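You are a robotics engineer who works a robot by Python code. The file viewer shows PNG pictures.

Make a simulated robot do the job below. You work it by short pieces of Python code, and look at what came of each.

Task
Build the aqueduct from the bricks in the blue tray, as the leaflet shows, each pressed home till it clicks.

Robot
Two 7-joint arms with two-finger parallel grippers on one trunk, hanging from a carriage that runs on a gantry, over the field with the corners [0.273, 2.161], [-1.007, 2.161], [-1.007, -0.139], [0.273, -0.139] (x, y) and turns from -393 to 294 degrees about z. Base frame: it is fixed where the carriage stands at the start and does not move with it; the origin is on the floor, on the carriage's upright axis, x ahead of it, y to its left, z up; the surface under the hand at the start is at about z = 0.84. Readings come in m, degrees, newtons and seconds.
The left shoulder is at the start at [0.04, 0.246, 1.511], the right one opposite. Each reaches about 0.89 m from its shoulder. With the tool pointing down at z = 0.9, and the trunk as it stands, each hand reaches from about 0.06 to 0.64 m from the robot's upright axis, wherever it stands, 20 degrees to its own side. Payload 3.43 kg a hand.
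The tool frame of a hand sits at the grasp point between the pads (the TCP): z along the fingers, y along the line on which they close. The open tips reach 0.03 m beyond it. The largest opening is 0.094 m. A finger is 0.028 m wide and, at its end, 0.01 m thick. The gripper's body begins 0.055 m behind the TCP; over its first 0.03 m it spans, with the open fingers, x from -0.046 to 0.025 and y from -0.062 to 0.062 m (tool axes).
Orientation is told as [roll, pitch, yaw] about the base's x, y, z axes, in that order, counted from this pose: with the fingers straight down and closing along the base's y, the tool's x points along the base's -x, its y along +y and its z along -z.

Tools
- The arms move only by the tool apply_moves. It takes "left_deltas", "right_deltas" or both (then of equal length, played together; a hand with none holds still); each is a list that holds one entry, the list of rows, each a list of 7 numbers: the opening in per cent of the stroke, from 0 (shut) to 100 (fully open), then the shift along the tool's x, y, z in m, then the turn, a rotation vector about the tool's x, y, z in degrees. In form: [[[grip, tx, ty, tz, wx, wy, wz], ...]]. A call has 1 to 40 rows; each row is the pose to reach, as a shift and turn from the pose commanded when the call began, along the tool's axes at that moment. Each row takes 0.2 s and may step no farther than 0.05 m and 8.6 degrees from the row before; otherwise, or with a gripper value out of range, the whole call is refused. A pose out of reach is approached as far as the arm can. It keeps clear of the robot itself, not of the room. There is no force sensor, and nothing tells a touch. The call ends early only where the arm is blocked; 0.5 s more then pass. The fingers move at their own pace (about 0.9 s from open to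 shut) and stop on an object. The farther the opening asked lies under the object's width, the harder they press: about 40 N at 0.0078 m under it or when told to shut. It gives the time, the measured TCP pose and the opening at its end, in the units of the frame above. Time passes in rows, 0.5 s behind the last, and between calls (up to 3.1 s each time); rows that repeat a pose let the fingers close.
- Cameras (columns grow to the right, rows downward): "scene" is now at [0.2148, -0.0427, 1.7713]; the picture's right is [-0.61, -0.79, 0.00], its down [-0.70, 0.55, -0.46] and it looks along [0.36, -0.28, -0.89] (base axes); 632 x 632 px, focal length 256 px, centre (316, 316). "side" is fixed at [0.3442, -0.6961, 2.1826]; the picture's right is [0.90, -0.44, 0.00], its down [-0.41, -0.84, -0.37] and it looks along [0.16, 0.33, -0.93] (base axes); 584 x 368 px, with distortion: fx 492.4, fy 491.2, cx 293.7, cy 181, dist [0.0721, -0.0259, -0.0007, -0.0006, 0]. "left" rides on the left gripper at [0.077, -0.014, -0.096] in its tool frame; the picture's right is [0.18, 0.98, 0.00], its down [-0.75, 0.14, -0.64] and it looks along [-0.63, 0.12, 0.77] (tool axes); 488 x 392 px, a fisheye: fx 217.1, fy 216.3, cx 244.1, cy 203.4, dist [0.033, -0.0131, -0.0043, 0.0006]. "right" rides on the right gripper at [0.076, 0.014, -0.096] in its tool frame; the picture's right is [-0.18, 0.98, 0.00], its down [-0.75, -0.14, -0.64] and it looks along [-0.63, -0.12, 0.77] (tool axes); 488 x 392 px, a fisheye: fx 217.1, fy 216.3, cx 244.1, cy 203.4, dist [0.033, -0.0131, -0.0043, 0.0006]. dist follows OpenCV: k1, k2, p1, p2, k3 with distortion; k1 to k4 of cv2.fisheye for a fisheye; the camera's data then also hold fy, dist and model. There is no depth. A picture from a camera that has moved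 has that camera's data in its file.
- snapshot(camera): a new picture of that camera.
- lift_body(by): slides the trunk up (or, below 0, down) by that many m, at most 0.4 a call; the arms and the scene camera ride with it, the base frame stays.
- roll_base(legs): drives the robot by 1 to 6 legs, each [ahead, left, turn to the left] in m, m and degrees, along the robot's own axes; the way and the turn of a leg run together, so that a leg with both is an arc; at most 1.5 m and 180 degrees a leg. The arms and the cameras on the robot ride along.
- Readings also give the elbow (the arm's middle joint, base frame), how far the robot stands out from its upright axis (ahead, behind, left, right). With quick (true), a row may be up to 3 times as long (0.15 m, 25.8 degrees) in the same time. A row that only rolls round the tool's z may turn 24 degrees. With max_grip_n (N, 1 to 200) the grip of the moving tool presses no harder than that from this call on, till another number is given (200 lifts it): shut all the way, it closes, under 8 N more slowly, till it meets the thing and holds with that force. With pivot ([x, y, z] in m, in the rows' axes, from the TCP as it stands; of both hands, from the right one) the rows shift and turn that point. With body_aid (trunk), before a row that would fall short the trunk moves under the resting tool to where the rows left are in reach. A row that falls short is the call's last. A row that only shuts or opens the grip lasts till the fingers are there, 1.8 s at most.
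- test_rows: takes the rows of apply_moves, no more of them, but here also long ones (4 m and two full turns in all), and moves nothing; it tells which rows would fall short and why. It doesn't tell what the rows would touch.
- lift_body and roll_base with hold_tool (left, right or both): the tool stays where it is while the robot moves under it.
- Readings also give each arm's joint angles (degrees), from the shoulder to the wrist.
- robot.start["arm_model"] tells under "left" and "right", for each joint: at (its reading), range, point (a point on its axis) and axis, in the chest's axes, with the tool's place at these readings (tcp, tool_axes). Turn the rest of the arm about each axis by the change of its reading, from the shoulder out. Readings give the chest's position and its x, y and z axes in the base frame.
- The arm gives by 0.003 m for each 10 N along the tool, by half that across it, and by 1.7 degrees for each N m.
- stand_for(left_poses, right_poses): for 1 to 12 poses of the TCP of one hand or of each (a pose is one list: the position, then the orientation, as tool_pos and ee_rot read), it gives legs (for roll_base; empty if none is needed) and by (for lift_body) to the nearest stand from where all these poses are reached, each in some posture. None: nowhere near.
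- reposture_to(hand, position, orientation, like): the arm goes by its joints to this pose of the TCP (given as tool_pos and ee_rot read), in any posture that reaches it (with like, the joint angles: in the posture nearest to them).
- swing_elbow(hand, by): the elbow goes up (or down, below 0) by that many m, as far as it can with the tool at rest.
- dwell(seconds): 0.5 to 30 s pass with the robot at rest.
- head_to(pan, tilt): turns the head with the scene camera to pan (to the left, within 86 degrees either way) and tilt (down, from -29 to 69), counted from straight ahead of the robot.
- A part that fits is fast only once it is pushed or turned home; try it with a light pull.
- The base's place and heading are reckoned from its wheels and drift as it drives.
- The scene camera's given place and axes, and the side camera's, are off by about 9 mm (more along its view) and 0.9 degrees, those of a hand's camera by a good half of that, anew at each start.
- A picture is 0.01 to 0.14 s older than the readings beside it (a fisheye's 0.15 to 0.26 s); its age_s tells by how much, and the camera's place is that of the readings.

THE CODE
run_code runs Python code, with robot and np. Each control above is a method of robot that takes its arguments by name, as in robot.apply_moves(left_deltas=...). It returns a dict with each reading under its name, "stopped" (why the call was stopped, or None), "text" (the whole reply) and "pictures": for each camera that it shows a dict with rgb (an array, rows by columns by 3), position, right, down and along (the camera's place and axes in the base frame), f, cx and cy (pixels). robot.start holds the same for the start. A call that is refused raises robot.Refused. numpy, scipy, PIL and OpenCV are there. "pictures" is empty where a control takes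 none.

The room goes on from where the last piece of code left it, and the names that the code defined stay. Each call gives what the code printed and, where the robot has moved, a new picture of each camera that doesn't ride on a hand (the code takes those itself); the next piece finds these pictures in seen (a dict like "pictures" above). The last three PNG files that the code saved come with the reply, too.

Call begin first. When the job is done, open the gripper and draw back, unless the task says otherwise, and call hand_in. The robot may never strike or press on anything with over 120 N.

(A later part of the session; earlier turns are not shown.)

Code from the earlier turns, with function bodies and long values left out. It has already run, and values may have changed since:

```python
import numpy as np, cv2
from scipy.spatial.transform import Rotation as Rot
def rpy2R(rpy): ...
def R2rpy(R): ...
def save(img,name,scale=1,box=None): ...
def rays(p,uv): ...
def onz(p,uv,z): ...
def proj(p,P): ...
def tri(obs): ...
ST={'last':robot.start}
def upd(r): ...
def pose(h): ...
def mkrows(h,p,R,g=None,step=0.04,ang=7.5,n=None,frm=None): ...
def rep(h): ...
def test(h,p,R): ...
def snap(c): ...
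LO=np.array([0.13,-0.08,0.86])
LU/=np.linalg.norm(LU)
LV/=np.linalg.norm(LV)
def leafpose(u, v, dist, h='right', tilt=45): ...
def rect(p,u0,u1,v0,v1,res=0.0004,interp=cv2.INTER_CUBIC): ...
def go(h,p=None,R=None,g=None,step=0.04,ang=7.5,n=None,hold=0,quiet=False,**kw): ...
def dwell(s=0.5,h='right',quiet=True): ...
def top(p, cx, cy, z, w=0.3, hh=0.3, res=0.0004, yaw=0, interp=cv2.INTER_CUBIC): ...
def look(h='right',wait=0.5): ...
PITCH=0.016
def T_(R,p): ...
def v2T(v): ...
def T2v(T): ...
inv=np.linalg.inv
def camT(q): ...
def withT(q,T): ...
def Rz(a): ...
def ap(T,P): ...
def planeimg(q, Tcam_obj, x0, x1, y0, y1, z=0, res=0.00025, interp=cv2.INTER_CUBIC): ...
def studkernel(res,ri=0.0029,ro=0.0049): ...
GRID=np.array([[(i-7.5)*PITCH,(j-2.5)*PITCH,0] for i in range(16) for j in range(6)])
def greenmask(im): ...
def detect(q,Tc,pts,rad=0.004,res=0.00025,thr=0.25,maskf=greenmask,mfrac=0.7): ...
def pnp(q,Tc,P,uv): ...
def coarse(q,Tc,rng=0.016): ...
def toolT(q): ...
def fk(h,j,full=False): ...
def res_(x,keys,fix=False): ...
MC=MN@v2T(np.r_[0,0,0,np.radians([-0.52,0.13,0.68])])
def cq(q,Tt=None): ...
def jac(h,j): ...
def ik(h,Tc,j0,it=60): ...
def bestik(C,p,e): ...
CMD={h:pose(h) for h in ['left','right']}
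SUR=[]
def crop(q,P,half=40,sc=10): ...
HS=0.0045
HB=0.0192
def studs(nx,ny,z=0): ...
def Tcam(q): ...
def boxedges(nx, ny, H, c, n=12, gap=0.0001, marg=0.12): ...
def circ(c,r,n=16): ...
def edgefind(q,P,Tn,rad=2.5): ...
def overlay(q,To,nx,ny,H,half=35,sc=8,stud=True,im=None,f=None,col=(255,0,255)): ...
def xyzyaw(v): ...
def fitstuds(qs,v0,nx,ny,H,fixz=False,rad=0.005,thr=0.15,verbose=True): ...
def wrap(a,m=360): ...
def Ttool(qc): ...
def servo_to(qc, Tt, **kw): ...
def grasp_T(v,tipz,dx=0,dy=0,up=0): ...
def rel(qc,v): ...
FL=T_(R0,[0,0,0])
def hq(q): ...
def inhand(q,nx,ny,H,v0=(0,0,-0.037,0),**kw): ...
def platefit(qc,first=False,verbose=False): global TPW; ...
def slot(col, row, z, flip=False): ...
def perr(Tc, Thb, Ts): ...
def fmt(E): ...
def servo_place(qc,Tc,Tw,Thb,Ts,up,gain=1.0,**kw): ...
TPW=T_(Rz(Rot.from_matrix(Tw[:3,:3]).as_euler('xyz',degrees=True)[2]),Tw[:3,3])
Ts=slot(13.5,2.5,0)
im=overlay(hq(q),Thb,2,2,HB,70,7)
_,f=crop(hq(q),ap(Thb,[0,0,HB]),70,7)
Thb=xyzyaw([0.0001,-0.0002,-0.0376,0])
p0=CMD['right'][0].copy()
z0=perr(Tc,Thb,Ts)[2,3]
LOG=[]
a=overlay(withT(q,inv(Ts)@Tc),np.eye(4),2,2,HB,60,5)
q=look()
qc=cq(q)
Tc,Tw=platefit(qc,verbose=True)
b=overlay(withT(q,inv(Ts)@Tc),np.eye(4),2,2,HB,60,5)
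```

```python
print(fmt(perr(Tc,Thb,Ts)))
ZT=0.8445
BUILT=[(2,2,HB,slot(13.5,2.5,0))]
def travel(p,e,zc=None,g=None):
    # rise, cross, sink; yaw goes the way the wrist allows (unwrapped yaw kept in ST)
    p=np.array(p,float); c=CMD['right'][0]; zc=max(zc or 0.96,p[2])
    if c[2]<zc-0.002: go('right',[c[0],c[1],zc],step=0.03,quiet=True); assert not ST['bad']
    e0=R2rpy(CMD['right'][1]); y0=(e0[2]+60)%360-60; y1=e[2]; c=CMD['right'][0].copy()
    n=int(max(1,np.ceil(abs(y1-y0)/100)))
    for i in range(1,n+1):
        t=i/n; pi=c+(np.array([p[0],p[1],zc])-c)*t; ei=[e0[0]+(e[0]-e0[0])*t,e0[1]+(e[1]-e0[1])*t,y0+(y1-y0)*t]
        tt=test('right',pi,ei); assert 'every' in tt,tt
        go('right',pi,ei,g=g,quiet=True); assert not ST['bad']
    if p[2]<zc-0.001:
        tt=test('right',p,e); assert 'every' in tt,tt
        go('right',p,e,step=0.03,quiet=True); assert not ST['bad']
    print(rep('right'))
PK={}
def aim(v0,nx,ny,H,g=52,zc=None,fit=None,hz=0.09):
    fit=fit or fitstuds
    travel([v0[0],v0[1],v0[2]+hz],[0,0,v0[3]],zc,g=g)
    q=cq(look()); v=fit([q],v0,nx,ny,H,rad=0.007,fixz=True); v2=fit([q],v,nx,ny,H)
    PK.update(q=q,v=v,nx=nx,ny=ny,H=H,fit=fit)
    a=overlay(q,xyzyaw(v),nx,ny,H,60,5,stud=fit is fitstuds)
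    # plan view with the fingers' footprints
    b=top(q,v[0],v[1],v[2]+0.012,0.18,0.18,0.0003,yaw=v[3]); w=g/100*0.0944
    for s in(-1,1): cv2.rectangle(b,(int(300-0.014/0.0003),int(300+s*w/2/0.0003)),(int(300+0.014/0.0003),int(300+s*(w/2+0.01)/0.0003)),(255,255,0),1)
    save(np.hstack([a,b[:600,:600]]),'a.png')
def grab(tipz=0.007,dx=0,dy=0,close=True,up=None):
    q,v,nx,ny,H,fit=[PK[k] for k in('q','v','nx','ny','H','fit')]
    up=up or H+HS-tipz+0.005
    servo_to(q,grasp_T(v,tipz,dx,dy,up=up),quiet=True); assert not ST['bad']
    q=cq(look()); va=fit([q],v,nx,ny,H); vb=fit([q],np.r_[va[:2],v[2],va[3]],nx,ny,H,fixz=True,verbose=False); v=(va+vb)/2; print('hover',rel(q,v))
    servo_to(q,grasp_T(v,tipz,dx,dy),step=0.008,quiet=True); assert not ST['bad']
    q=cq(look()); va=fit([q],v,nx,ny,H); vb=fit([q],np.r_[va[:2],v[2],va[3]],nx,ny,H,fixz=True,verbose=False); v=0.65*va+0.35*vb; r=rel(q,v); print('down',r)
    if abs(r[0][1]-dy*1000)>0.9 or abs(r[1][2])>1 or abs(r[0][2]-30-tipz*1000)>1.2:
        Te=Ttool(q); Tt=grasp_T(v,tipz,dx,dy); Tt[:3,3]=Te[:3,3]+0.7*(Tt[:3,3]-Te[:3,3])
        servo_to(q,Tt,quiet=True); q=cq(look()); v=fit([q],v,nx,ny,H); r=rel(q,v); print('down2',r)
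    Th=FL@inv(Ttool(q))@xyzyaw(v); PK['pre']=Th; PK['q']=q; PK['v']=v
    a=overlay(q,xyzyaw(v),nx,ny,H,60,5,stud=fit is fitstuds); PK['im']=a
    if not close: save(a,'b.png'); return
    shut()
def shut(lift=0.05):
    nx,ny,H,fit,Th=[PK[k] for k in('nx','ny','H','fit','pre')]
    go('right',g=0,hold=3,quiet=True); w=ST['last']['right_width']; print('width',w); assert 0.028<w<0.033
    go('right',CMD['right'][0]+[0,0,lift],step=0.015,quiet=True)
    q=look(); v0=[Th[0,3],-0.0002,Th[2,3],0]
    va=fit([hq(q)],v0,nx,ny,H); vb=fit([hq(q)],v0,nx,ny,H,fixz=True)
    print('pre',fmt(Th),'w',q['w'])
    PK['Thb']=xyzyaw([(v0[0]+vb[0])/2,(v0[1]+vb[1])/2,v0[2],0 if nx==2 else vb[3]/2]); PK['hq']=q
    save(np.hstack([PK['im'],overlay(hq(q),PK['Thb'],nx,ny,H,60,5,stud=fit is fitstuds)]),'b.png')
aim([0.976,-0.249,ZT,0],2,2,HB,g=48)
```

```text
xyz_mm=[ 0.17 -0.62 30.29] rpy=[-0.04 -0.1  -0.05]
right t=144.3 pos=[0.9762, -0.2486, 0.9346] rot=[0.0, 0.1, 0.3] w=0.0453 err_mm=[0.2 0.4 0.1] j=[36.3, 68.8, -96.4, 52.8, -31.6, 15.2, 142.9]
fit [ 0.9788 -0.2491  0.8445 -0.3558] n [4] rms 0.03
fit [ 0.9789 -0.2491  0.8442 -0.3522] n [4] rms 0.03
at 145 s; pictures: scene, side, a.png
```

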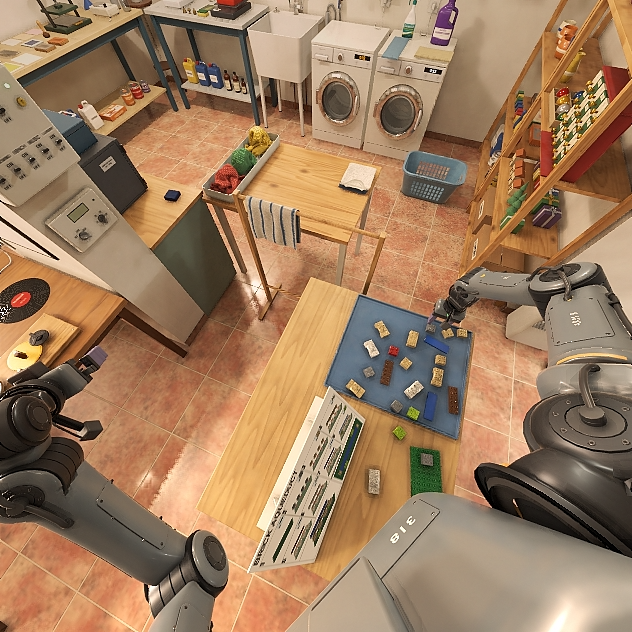

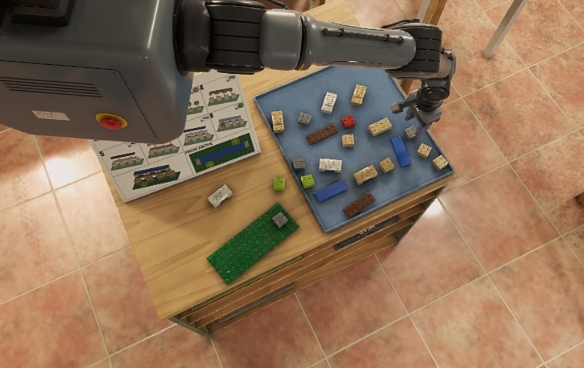

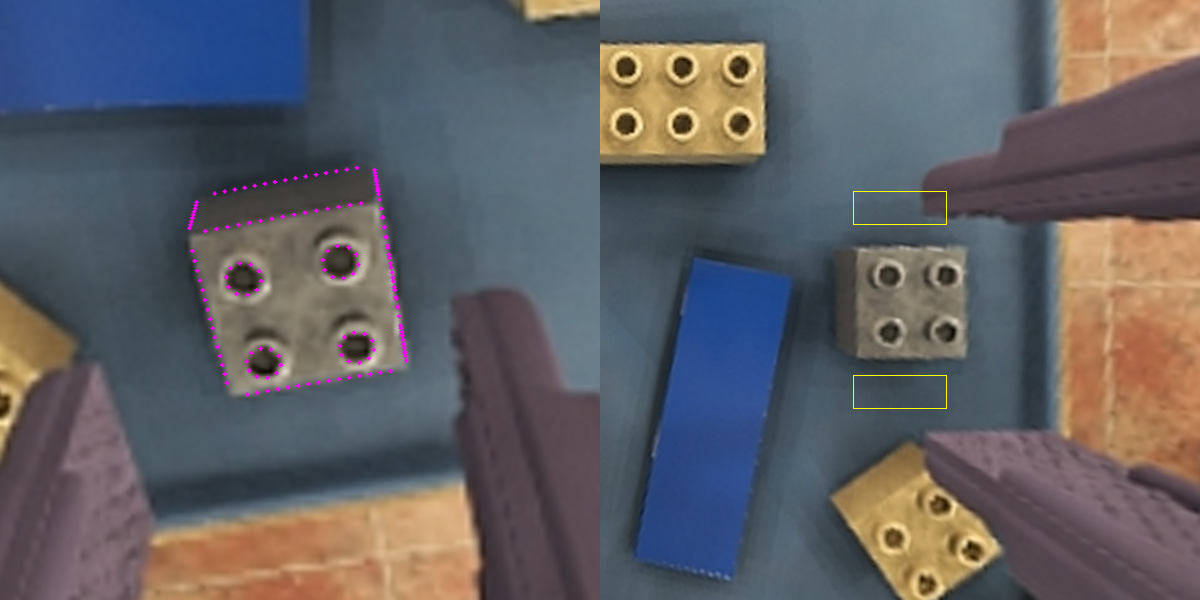

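```python
PL={}
def see():
    global TPW
    q=look(); qc=cq(q); Tc,Tw=platefit(qc); E=perr(Tc,PK['Thb'],PL['Ts']); PL.update(q=q,qc=qc,Tc=Tc,Tw=Tw,E=E); return E
def nudge(up,gain=0.6,step=0.012):
    qc=PL['qc']; Te=Ttool(qc); Tt=PL['Tw']@PL['Ts']@T_(np.eye(3),[0,0,up])@inv(PK['Thb'])@FL
    d=Tt[:3,3]-Te[:3,3]; rv=Rot.from_matrix(Tt[:3,:3]@Te[:3,:3].T).as_rotvec()
    # turn about the part, not the TCP, with reduced gain
    pb=ap(Te@FL@PK['Thb'],[0,0,0]); pt=ap(Tt@FL@PK['Thb'],[0,0,0]); d=pt-pb; d[:2]*=gain
    dR=Rot.from_rotvec(rv*gain).as_matrix()
    Tn=T_(dR@Te[:3,:3],pb+d+dR@(Te[:3,3]-pb))
    servo_to(qc,Tn,step=step,quiet=True); assert not ST['bad']
def showplace(name='c.png',half=80,sc=6):
    q=PL['q']; im,f=crop(hq(q),ap(PK['Thb'],[0,0,PK['H']]),half,sc)
    overlay(hq(q),PK['Thb'],PK['nx'],PK['ny'],PK['H'],im=im,f=f,stud=PK['fit'] is fitstuds)
    qp=withT(q,PL['Tc'])
    for p in f(proj(qp,GRID[PL['qc']['det'][:,0].astype(int)])): cv2.circle(im,(int(p[0]),int(p[1])),2,(255,255,0),-1)
    for nx,ny,H,T in BUILT:
        for p in f(proj(qp,ap(T,studs(nx,ny,H+HS)))): cv2.circle(im,(int(p[0]),int(p[1])),2,(0,255,255),-1)
    save(im,name)
def hover(col,row,z,yaw=0,zc=None,tol=0.00035,up=0.008):
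    global TPW
    Ts=T_(Rz(yaw),[(col-7.5)*PITCH,(row-2.5)*PITCH,z-HS]); PL['Ts']=Ts
    Tt=TPW@Ts@T_(np.eye(3),[0,0,0.03])@inv(PK['Thb'])@FL; e=R2rpy(Tt[:3,:3]); e[2]=13.4+yaw+wrap(e[2]-13.4-yaw)
    travel(Tt[:3,3],e,zc)
    q=look(); qc=cq(q); Tc,Tw=platefit(qc,True,True); assert np.linalg.norm(Tw[:2,3]-TPW[:2,3])<0.006
    TPW=T_(Rz(Rot.from_matrix(Tw[:3,:3]).as_euler('xyz',degrees=True)[2]),np.r_[Tw[:2,3],0.8514])
    PL.update(q=q,qc=qc,Tc=Tc,Tw=Tw); print(fmt(perr(Tc,PK['Thb'],Ts)))
    nudge(up+0.004,0.9); E=see(); print(fmt(E))
    settle(up,tol)
def settle(up=0.008,tol=0.00035):
    for i in range(7):
        nudge(up,0.6); E=see(); print(fmt(E),len(PL['qc']['det']))
        a=np.abs(Rot.from_matrix(E[:3,:3]).as_euler('xyz',degrees=True))
        if np.abs(E[:2,3]).max()<tol and a.max()<(0.45 if PK['nx']==2 else 0.3): break
    showplace()
def handz():
    v0=[PK['Thb'][0,3],PK['Thb'][1,3],PK['Thb'][2,3],0]
    return PK['fit']([hq(PL['q'])],v0,PK['nx'],PK['ny'],PK['H'],verbose=False,rad=0.004)
def press(ups=(0.005,0.002,-0.001,-0.004,-0.007,-0.010,-0.013),new=True):
    if new: PL['p0']=CMD['right'][0].copy(); PL['z0']=PL['E'][2,3]
    for up in ups:
        go('right',PL['p0']+[0,0,up-PL['z0']],step=0.002,quiet=True); E=see()
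        try: vh=np.round(handz()*[1000,1000,1000,1],2)
        except Exception as ex: vh=None
        print(f"cmd {up*1000:5.1f} F~{(E[2,3]-up)/0.0003:4.0f}N",fmt(E),'hand',vh)
        if ST['bad'] or (E[2,3]>0.0038 and E[2,3]-up>0.004): print('NOT ENTERING'); return False
    return True
def release(g=50,rise=0.035):
    go('right',PL['p0']+[0,0,PL['E'][2,3]-0.001-PL['z0']],step=0.004,quiet=True)
    go('right',g=g,hold=3,quiet=True)
    go('right',CMD['right'][0]+[0,0,rise],step=0.012,quiet=True)
    q=look(); qc=cq(q); Tc,Tw=platefit(qc,verbose=True); qs=withT(q,inv(PL['Ts'])@Tc); nx,ny,H=PK['nx'],PK['ny'],PK['H']
    PK['fit']([qs],[0,0,0,0],nx,ny,H); PK['fit']([qs],[0,0,0,0],nx,ny,H,fixz=True)
    save(overlay(qs,np.eye(4),nx,ny,H,70,6,stud=PK['fit'] is fitstuds),'d.png'); BUILT.append((nx,ny,H,PL['Ts']))
grab(); hover(9.5,2.5,0)
```

```text
fit [ 0.9785 -0.2495  0.8457 -0.3339] n [4] rms 0.05
hover (array([-1. , -0.8, 59.1]), array([ 0.26, -0.35, -0.38]))
fit [ 0.9787 -0.2492  0.8452 -0.209 ] n [4] rms 0.08
down (array([ 0.8,  0.2, 37. ]), array([ 0.11,  0.21, -0.08]))
width 0.0304
fit [-0.0009 -0.0001 -0.0369 -0.1613] n [4] rms 0.24
fit [-0.0008 -0.0001 -0.037  -0.154 ] n [4] rms 0.24
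pre xyz_mm=[ -0.67  -0.28 -36.97] rpy=[-0.11 -0.21  0.08] w 0.0304
right t=155.3 pos=[0.4435, -0.339, 0.9112] rot=[0.0, -0.3, 13.7] w=0.0304 err_mm=[ 0.6 -0.4 -2.2] j=[1.7, 54.0, -118.4, 105.4, 33.5, -49.4, 126.7]
coarse (np.float64(65.85420989990234), np.float64(-0.000999999999999987), np.float64(-0.000999999999999987))
plate n 46 rej 1 rms 0.11 [ 0.4102 -0.3476  0.8515] [-0.27  0.04 13.81]
xyz_mm=[ 0.66 -0.42 28.13] rpy=[ 0.32 -0.16 -0.18]
xyz_mm=[ 0.37  0.41 12.98] rpy=[ 0.37 -0.12 -0.15]
xyz_mm=[ 0.78 -0.51  7.65] rpy=[-0.24  0.22 -0.14] 39
xyz_mm=[-0.07 -0.74  8.51] rpy=[-0.22 -0.21 -0.16] 39
xyz_mm=[-0.62  0.19  8.37] rpy=[0.11 0.21 0.15] 38
xyz_mm=[ 0.35 -0.74  7.4 ] rpy=[0.05 0.07 0.19] 38
xyz_mm=[-0.79  0.07  8.33] rpy=[0.07 0.19 0.17] 39
xyz_mm=[ 0.38 -0.49  7.5 ] rpy=[ 0.18 -0.32 -0.32] 39
xyz_mm=[0.04 0.19 8.17] rpy=[-0.13 -0.05 -0.02] 39
at 164 s; pictures: scene, side, b.png, c.png
```

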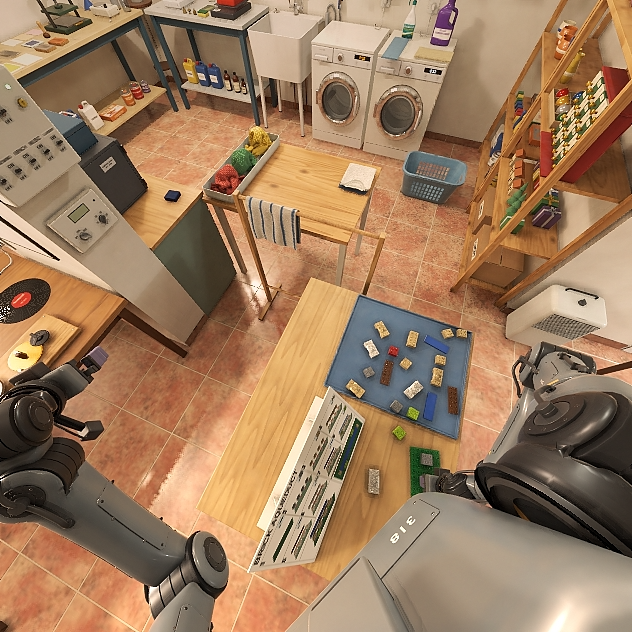

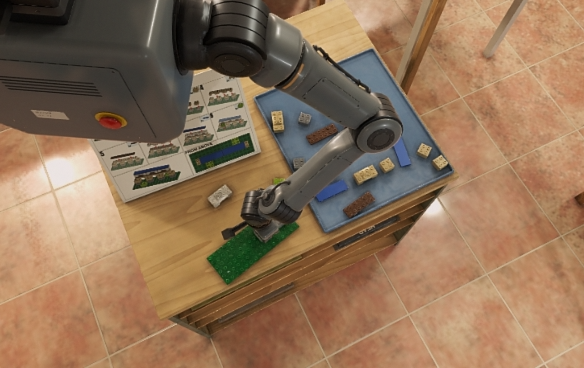

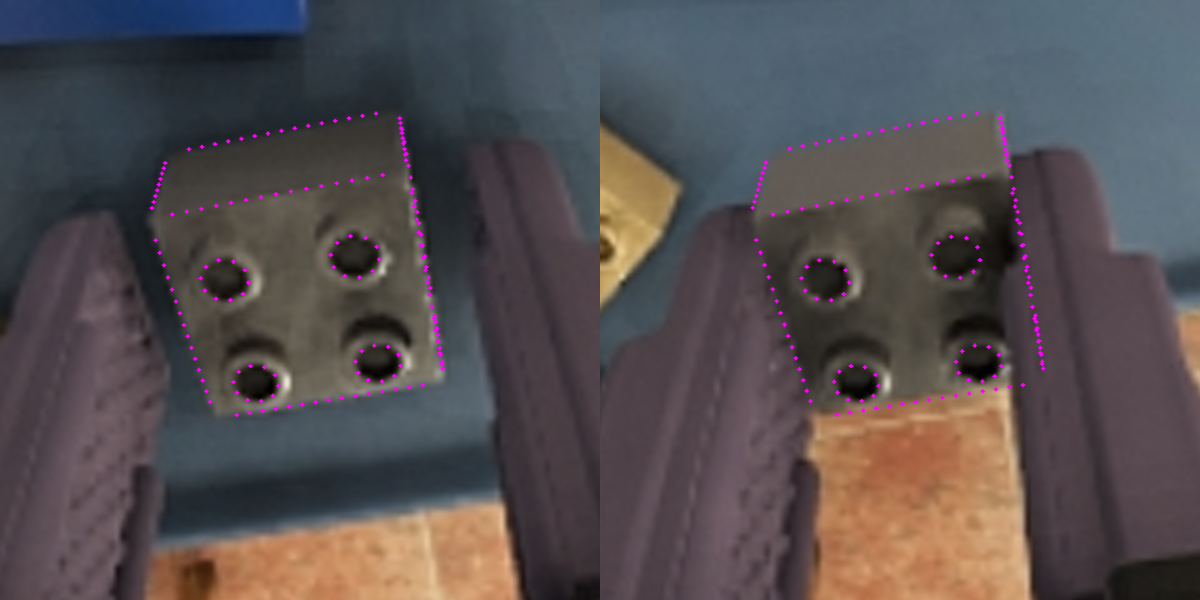

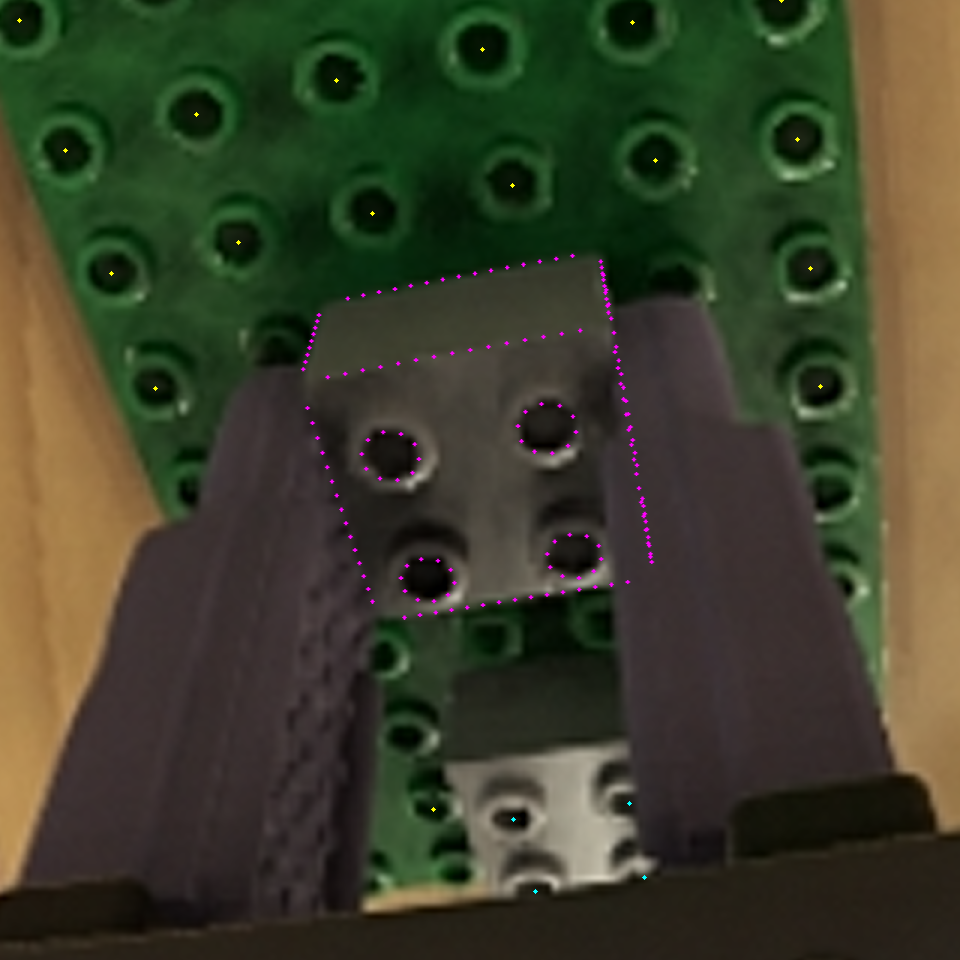

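```python
ok=press()
if ok and abs(PL['E'][2,3])<0.0009: release()
```

```text
cmd   5.0 F~  -0N xyz_mm=[0.04 0.11 4.91] rpy=[-0.24 -0.09 -0.01] hand [ -0.48  -0.26 -37.76  -0.43]
cmd   2.0 F~   5N xyz_mm=[ 0.06 -0.07  3.55] rpy=[-0.22 -0.06 -0.  ] hand [ -0.48  -0.26 -37.78  -0.37]
cmd  -1.0 F~   9N xyz_mm=[ 0.05 -0.11  1.76] rpy=[-0.18 -0.09 -0.02] hand [ -0.47  -0.26 -37.79  -0.39]
cmd  -4.0 F~  14N xyz_mm=[ 0.04 -0.09  0.34] rpy=[-0.08  0.05 -0.02] hand [ -0.57  -0.23 -37.62  -0.45]
cmd  -7.0 F~  24N xyz_mm=[ 0.03 -0.08  0.31] rpy=[ 0.02  0.1  -0.02] hand [ -0.56  -0.23 -37.62  -0.41]
cmd -10.0 F~  34N xyz_mm=[ 0.03 -0.08  0.31] rpy=[-0.    0.09 -0.02] hand [ -0.64  -0.21 -37.5   -0.42]
cmd -13.0 F~  40N xyz_mm=[-0.05 -0.14 -1.08] rpy=[-0.1  -0.06 -0.04] hand [ -0.61  -0.22 -35.89  -0.41]
at 172 s; pictures: scene, side
```

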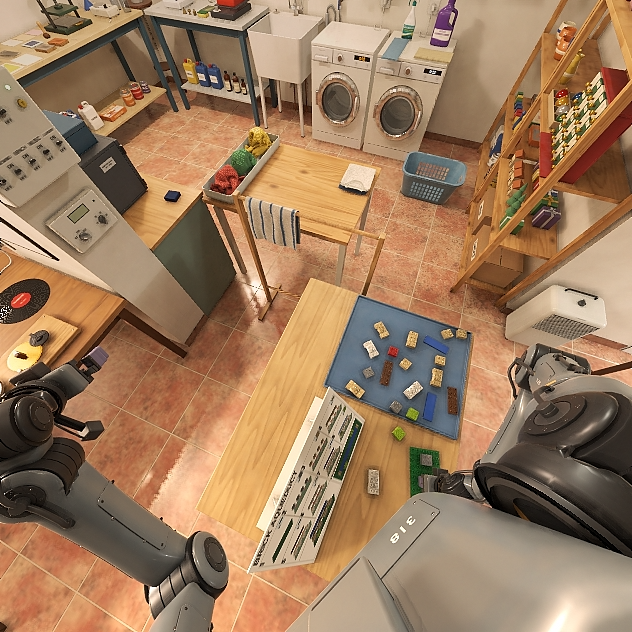

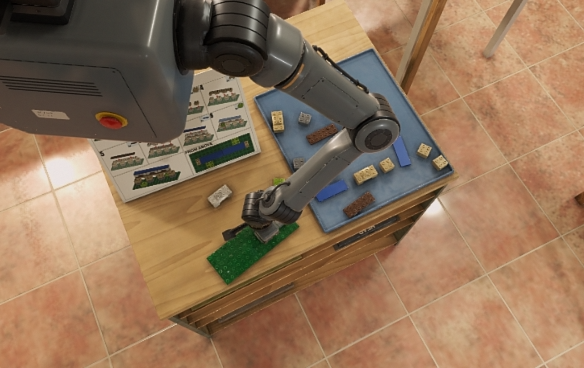

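```python
release()
aim([0.707,-0.064,ZT,47],2,2,HB,g=50)
```

```text
plate n 50 rej 0 rms 0.13 [ 0.4108 -0.3473  0.8523] [-0.26  0.03 13.77]
fit [-0.0004  0.0001  0.0009  0.2521] n [4] rms 0.05
fit [0.     0.     0.     0.2482] n [4] rms 0.08
right t=179.9 pos=[0.7083, -0.0646, 0.9357] rot=[0.1, 0.0, 47.3] w=0.047 err_mm=[ 1.3 -0.6  1.2] j=[39.4, 60.6, -95.0, 96.4, -40.2, -27.2, 126.5]
fit [ 0.7104 -0.065   0.8445 46.045 ] n [4] rms 0.08
fit [ 0.71   -0.0653  0.8456 46.0625] n [4] rms 0.04
at 180 s; pictures: scene, side, d.png, a.png
```

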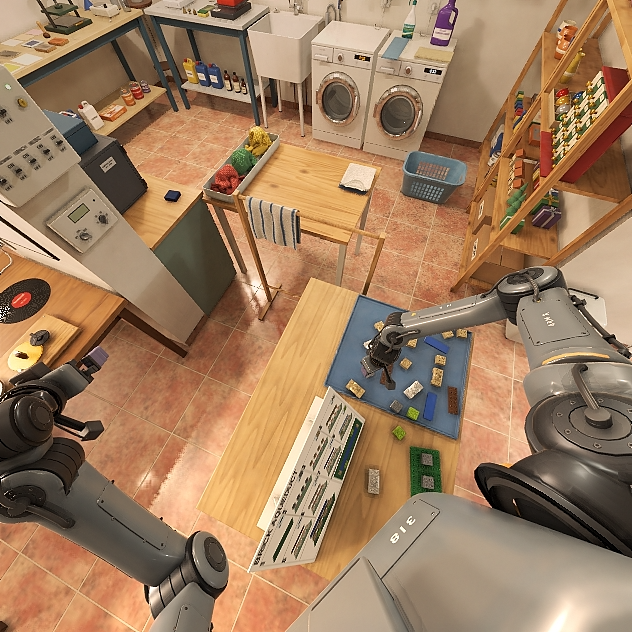

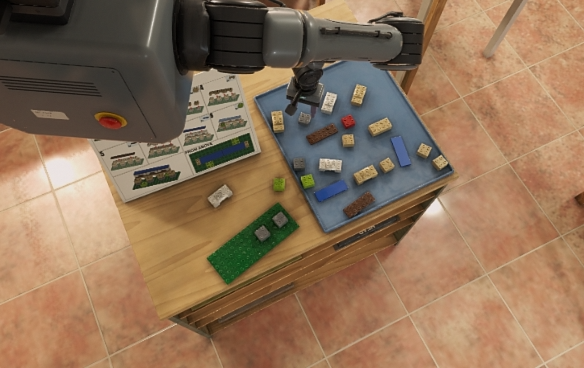

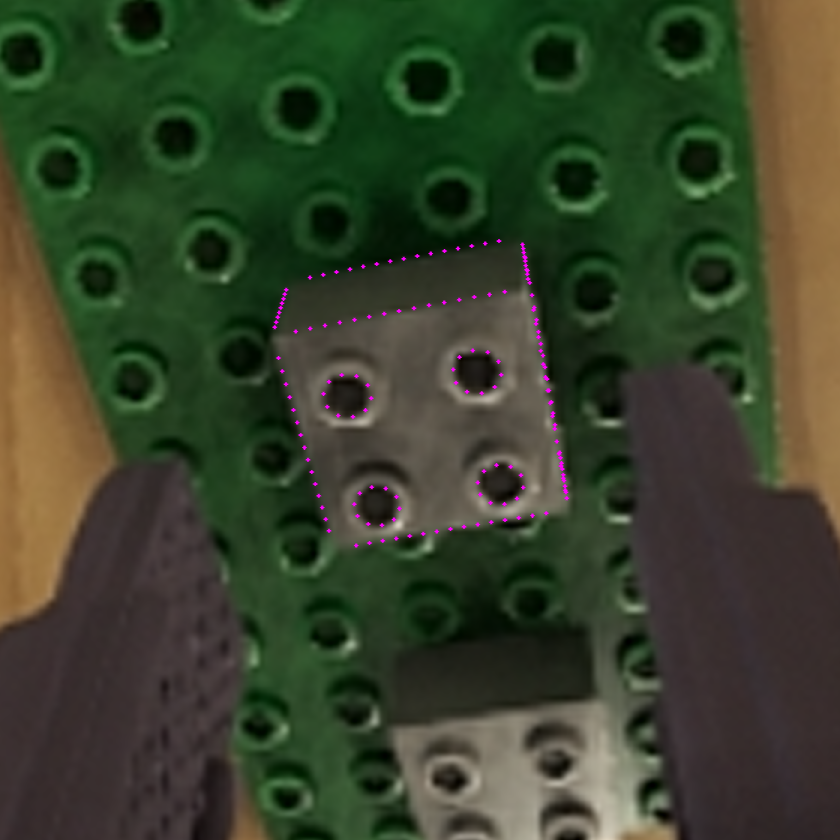

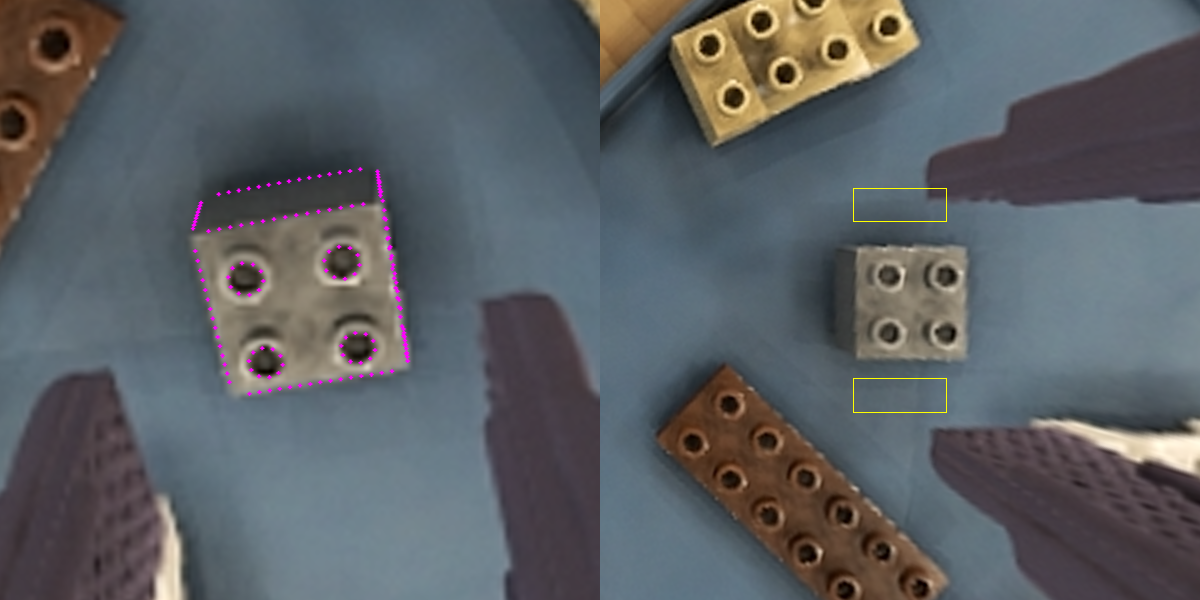

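```python
HANDP=np.array([[x,y,z] for x in(-0.014,0.014) for y in(-0.05,0.05) for z in (0.04,-0.03)]+[[x,y,z] for x in(-0.05,0.03) for y in(-0.065,0.065) for z in(-0.055,-0.12)]+[[0.11,y,z] for y in(-0.01,0.04) for z in(-0.08,-0.13)]+[[x,y,-0.2] for x in(-0.06,0.06) for y in(-0.06,0.06)]+[[0.05,0,0.04],[-0.05,0,0.04]])
def leafdist(p,R):
    P=p+HANDP@R.T-LO; u=np.clip(P@LU,0,0.42); v=np.clip(P@LV,-0.02,0.32)
    return np.linalg.norm(P-u[:,None]*LU-v[:,None]*LV,axis=1).min()
_travel=travel
def travel(p,e,zc=None,g=None):
    p=np.array(p,float); c=CMD['right'][0].copy(); z=max(zc or 0.96,p[2]); e0=R2rpy(CMD['right'][1]); y0=(e0[2]+60)%360-60
    a=np.r_[c[:2],max(z,c[2])]; b=np.r_[p[:2],z]
    dm=min(leafdist(a+(b-a)*t,rpy2R([0,0,y0+(e[2]-y0)*t])) for t in np.linspace(0,1,20)); print('leaflet clearance',round(dm,3),round(leafdist(p,rpy2R(e)),3)); assert dm>0.025
    _travel(p,e,zc,g)
grab(); hover(5.5,2.5,0,yaw=180)
```

```text
fit [ 0.7091 -0.0662  0.8457 46.0583] n [4] rms 0.03
hover (array([ 0.4,  0.1, 57.5]), array([ 0.06, -0.04, -0.03]))
fit [ 0.7101 -0.0656  0.8447 46.0573] n [4] rms 0.05
down (array([ 0.6, -0.1, 36.3]), array([ 0.07,  0.03, -0.08]))
width 0.0304
fit [-0.0006 -0.0001 -0.0364 -0.1535] n [4] rms 0.13
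fit [-0.0006 -0.0001 -0.0363 -0.1585] n [4] rms 0.13
pre xyz_mm=[ -0.56   0.09 -36.3 ] rpy=[-0.07 -0.03  0.08] w 0.0304
leaflet clearance 0.048 0.199
right t=192.2 pos=[0.3783, -0.3556, 0.909] rot=[0.0, 0.2, -166.4] w=0.0304 err_mm=[-0.3 -0.1 -4.2] j=[-4.5, 44.8, -120.0, 100.1, 44.2, -52.8, -58.7]
coarse (np.float64(61.89730453491211), np.float64(1.3877787807814457e-17), np.float64(0.0020000000000000157))
plate n 43 rej 0 rms 0.17 [ 0.4098 -0.3458  0.851 ] [ 0.5  -0.1  13.73]
xyz_mm=[ 0.49  1.96 27.01] rpy=[ 0.44  0.08 -0.14]
xyz_mm=[ 0.51  0.06 13.3 ] rpy=[-0.36  0.06  0.4 ]
xyz_mm=[-0.43 -0.02  9.35] rpy=[ 0.19  0.13 -0.09] 38
xyz_mm=[-0.15 -0.49  7.28] rpy=[-0.12 -0.2  -0.04] 39
xyz_mm=[-0.09  0.52  7.3 ] rpy=[-0.07 -0.27 -0.05] 38
xyz_mm=[0.9  0.72 8.19] rpy=[-0.15 -0.19 -0.05] 37
xyz_mm=[-0.07 -0.35  8.23] rpy=[-0.17  0.27 -0.03] 39
at 199 s; pictures: scene, side, b.png, c.png
```

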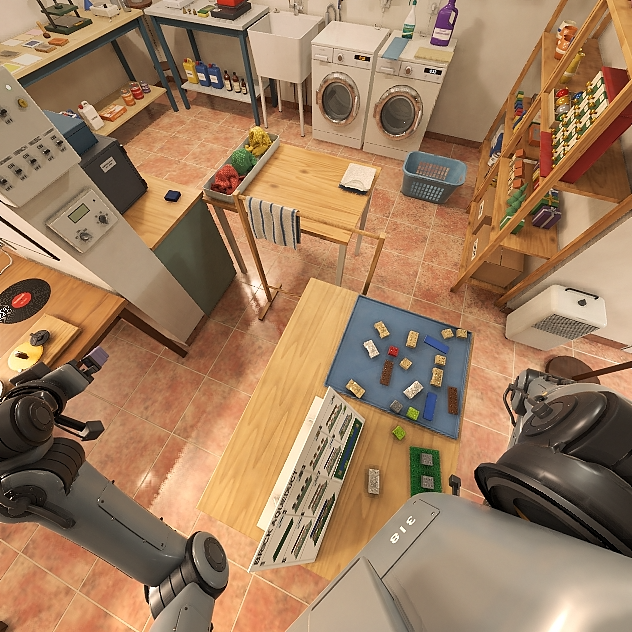

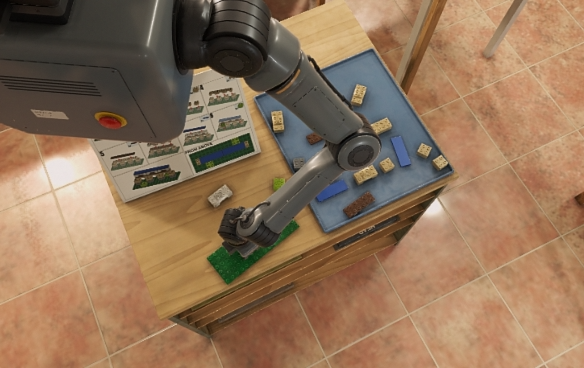

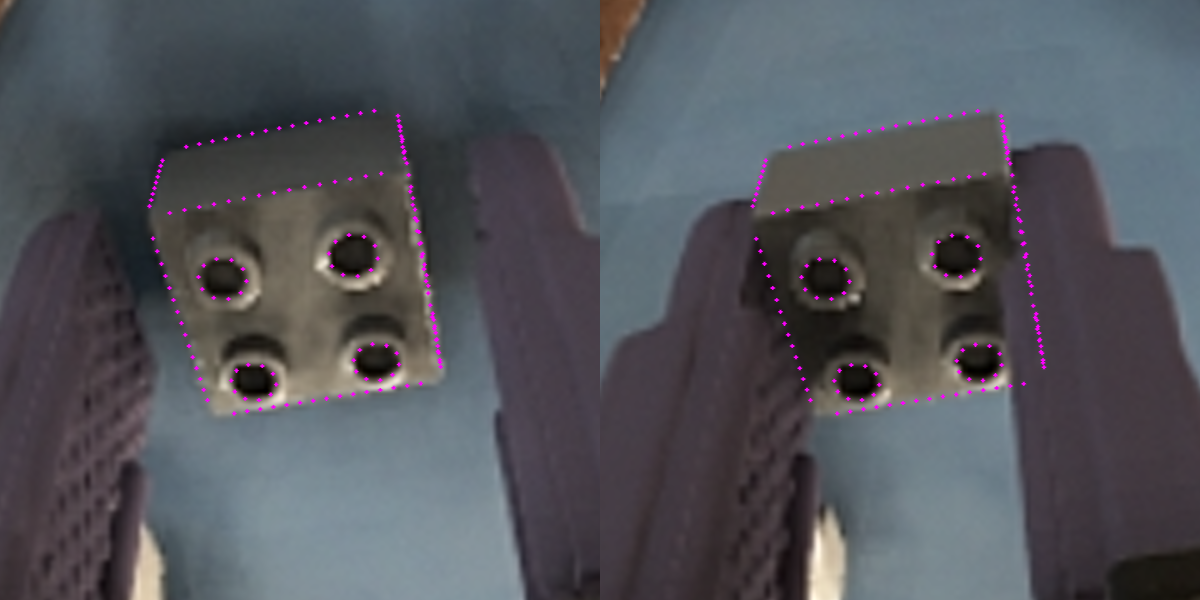

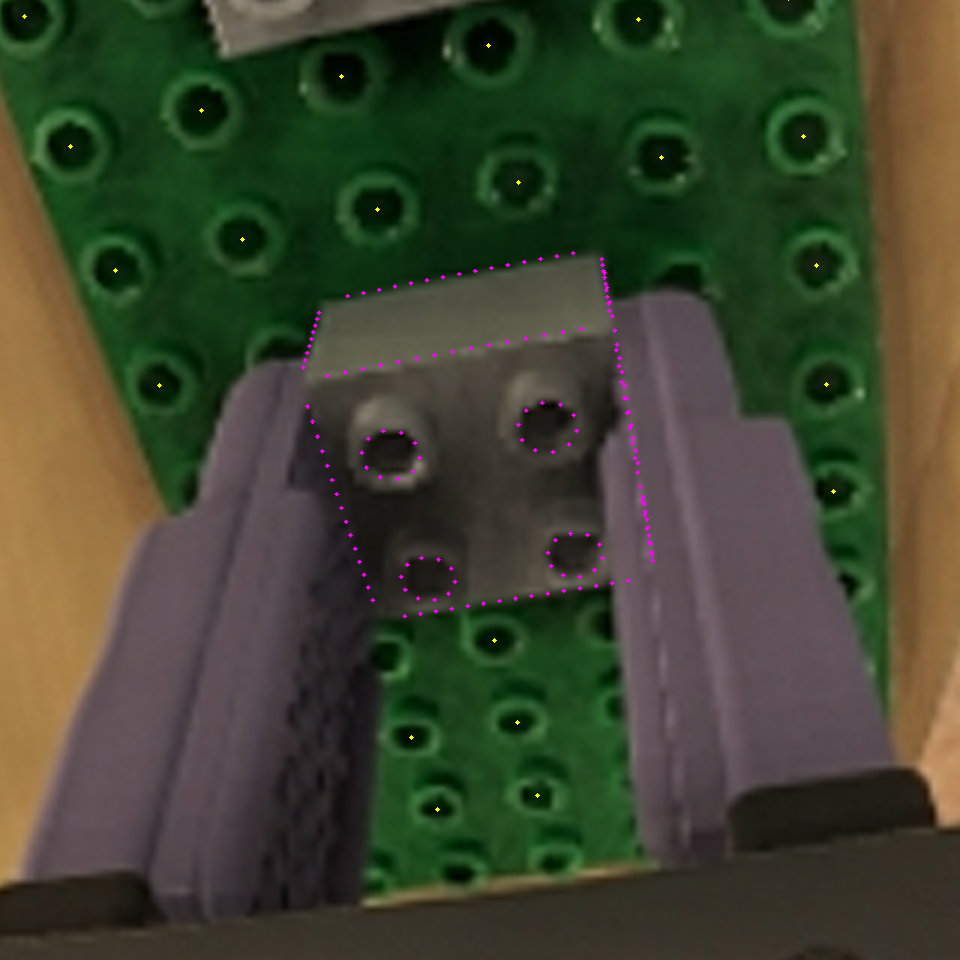

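```python
UPS=(0.005,0.002,-0.001,-0.004,-0.007,-0.0095)
ok=press(UPS)
if ok and abs(PL['E'][2,3])<0.0012:
    release()
    aim([0.630,-0.193,ZT,-22],2,2,HB,g=44)
```

```text
cmd   5.0 F~   2N xyz_mm=[-0.39 -0.03  5.52] rpy=[-0.12  0.28 -0.06] hand [ -0.5   -0.35 -36.85   0.56]
cmd   2.0 F~   5N xyz_mm=[-0.23  0.08  3.63] rpy=[-0.22  0.31 -0.02] hand [ -0.45  -0.33 -36.85   0.56]
cmd  -1.0 F~  12N xyz_mm=[-0.23  0.11  2.59] rpy=[-0.26  0.24 -0.02] hand [ -0.48  -0.33 -36.85   0.57]
cmd  -4.0 F~  16N xyz_mm=[-0.22  0.1   0.66] rpy=[-0.18  0.21 -0.04] hand [ -0.57  -0.32 -36.7    0.44]
cmd  -7.0 F~  25N xyz_mm=[-0.23  0.06  0.5 ] rpy=[-0.08  0.07 -0.08] hand [ -0.57  -0.31 -36.65   0.22]
cmd  -9.5 F~  33N xyz_mm=[-0.2   0.08  0.48] rpy=[-0.15  0.09 -0.09] hand [ -0.72  -0.32 -36.52   0.27]
plate n 53 rej 0 rms 0.13 [ 0.4101 -0.3459  0.8508] [ 0.33 -0.02 13.73]
fit [-0.0004  0.      0.0009 -0.2391] n [4] rms 0.05
fit [ 0.0001 -0.0001  0.     -0.2432] n [4] rms 0.08
leaflet clearance 0.084 0.082
right t=218.0 pos=[0.6309, -0.1933, 0.9347] rot=[-0.1, 0.0, -21.7] w=0.0412 err_mm=[ 0.9 -0.3  0.2] j=[-32.2, 58.7, -28.1, 109.3, -32.2, -43.1, 164.9]
fit [  0.6285  -0.1929   0.8445 -22.5482] n [4] rms 0.09
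fit [  0.6287  -0.1931   0.8438 -22.5232] n [4] rms 0.08
at 218 s; pictures: scene, side, d.png, a.png
```

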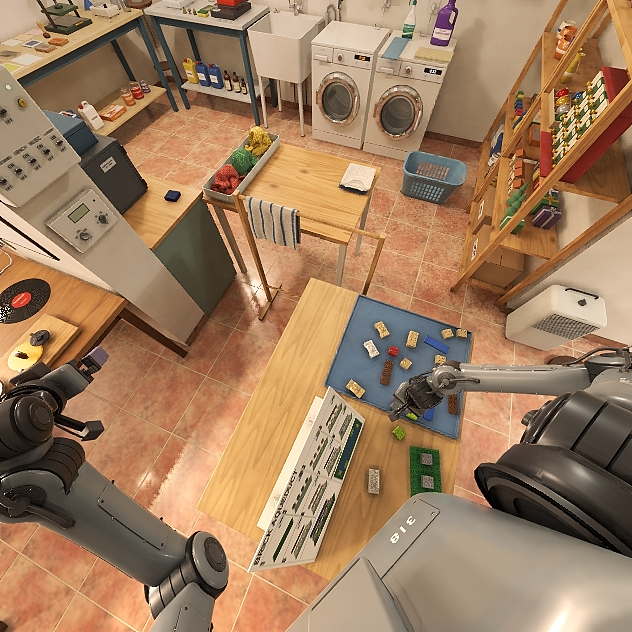

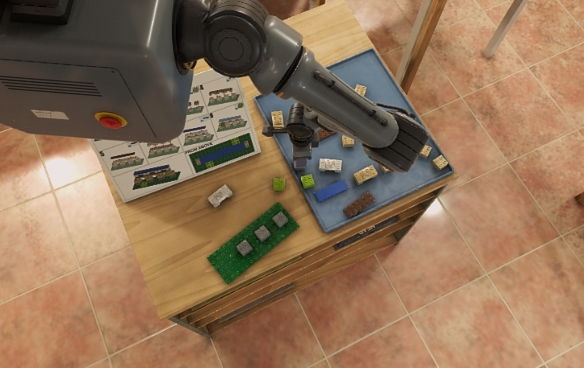

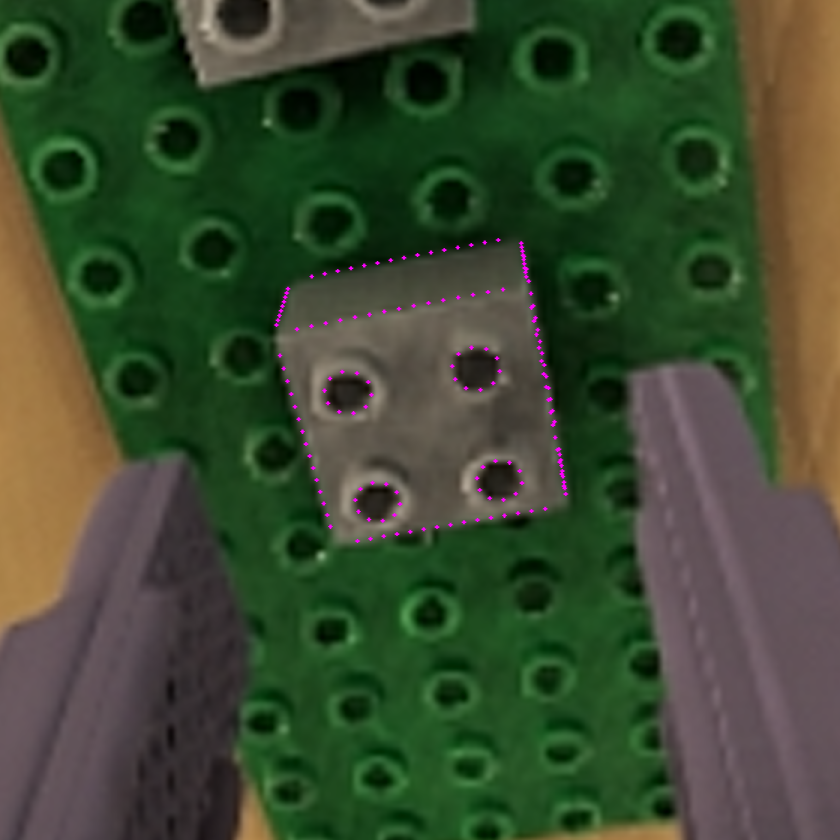

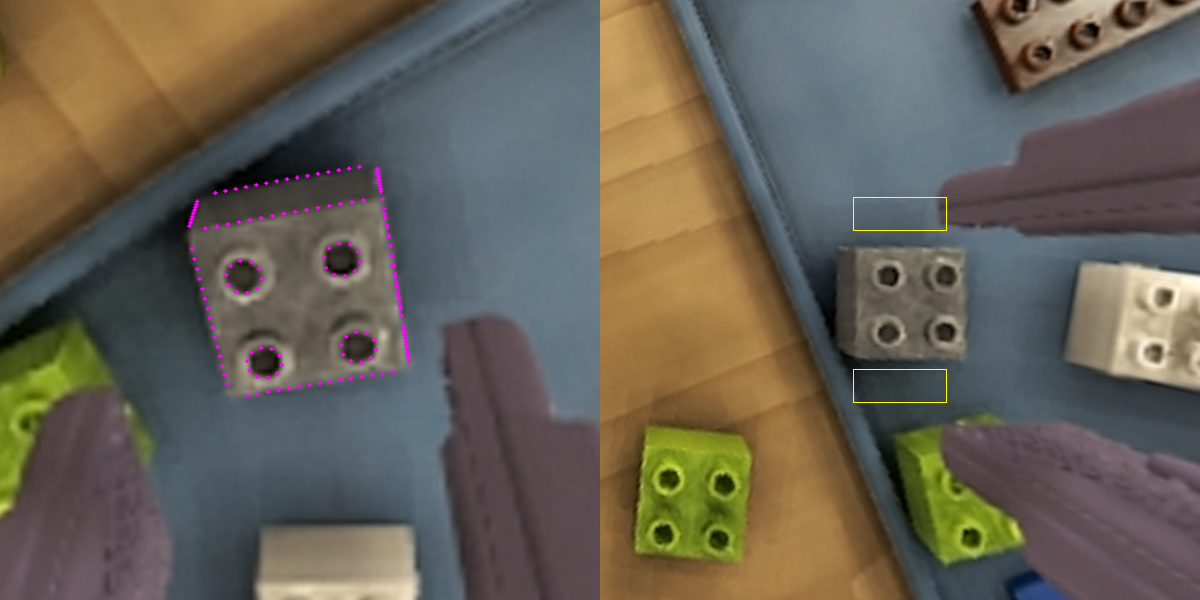

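```python
Q=[cq(s) for s in SUR]
HP=0.0064
PARTS={}
def addp(name,qs,v0,nx,ny,H):
    print(name,end=' '); PARTS[name]=(fitstuds(qs,v0,nx,ny,H,rad=0.007),nx,ny,H)
addp('lime1',[Q[3]],[0.627,-0.251,ZT,-8],2,2,HB)
addp('grey4',[Q[3]],[0.6285,-0.193,ZT,-22],2,2,HB)
addp('white1',[Q[3]],[0.709,-0.235,ZT,-31.5],4,2,HB)
addp('archA',[Q[3]],[0.787,-0.308,ZT,1],4,2,HB)
addp('brownA',[Q[3]],[0.728,-0.381,ZT,10],6,2,HP)
addp('brownB',[Q[3],Q[2]],[0.737,-0.133,ZT,1],6,2,HP)
addp('tan1',[Q[0]],[0.796,-0.187,ZT,-22],2,2,HB)
addp('tan2',[Q[0]],[0.859,-0.308,ZT,4],2,2,HB)
addp('tan3',[Q[0]],[0.98,-0.316,ZT,35],2,2,HB)
addp('white2',[Q[1]],[0.803,-0.047,ZT,45],4,2,HB)
addp('archB',[Q[1]],[0.898,-0.063,ZT,45],4,2,HB)
addp('red',[Q[1]],[0.826,-0.131,ZT,0],2,2,HB)
addp('plain',[Q[1]],[0.903,-0.189,ZT,0],4,2,HB)
# rim: plan views from two sides at several heights
qa=PK['q']
rows=[]
for z in [0.850,0.856,0.862]:
    rows.append(np.hstack([top(qa,0.615,-0.21,z,0.06,0.03,0.0001)[:300,:600],top(Q[3],0.615,-0.21,z,0.06,0.03,0.0001)[:300,:600]]))
save(np.vstack(rows),'a.png')
save(top(Q[2],0.68,-0.07,0.865,0.2,0.2,0.0003),'b.png')
```

```text
lime1 fit [ 0.627  -0.2521  0.8472 -9.6396] n [4] rms 0.03
grey4 fit [  0.6288  -0.1926   0.8469 -22.6088] n [4] rms 0.06
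white1 fit [  0.7093  -0.2363   0.846  -31.7343] n [8] rms 0.12
archA fit [ 0.7871 -0.3076  0.8458  1.5186] n [8] rms 0.12
brownA fit [ 0.7283 -0.3787  0.8447  9.8254] n [12] rms 0.1
brownB fit [ 0.737  -0.1311  0.8473  2.1144] n [11, 12] rms 0.3
tan1 fit [  0.7958  -0.1875   0.8462 -21.8021] n [4] rms 0.03
tan2 fit [ 0.8589 -0.3086  0.8444  4.7484] n [4] rms 0.03
tan3 fit [ 0.9828 -0.3165  0.8453 34.6838] n [4] rms 0.06
white2 fit [ 0.8032 -0.0476  0.8445 45.8979] n [8] rms 0.06
archB fit [ 0.8988 -0.064   0.845  45.4803] n [8] rms 0.07
red fit [ 0.8257 -0.1311  0.8432 -0.2261] n [4] rms 0.03
plain fit [ 0.9036 -0.1894  0.8445 -0.1944] n [8] rms 0.05
at 218 s; pictures: a.png, b.png
```

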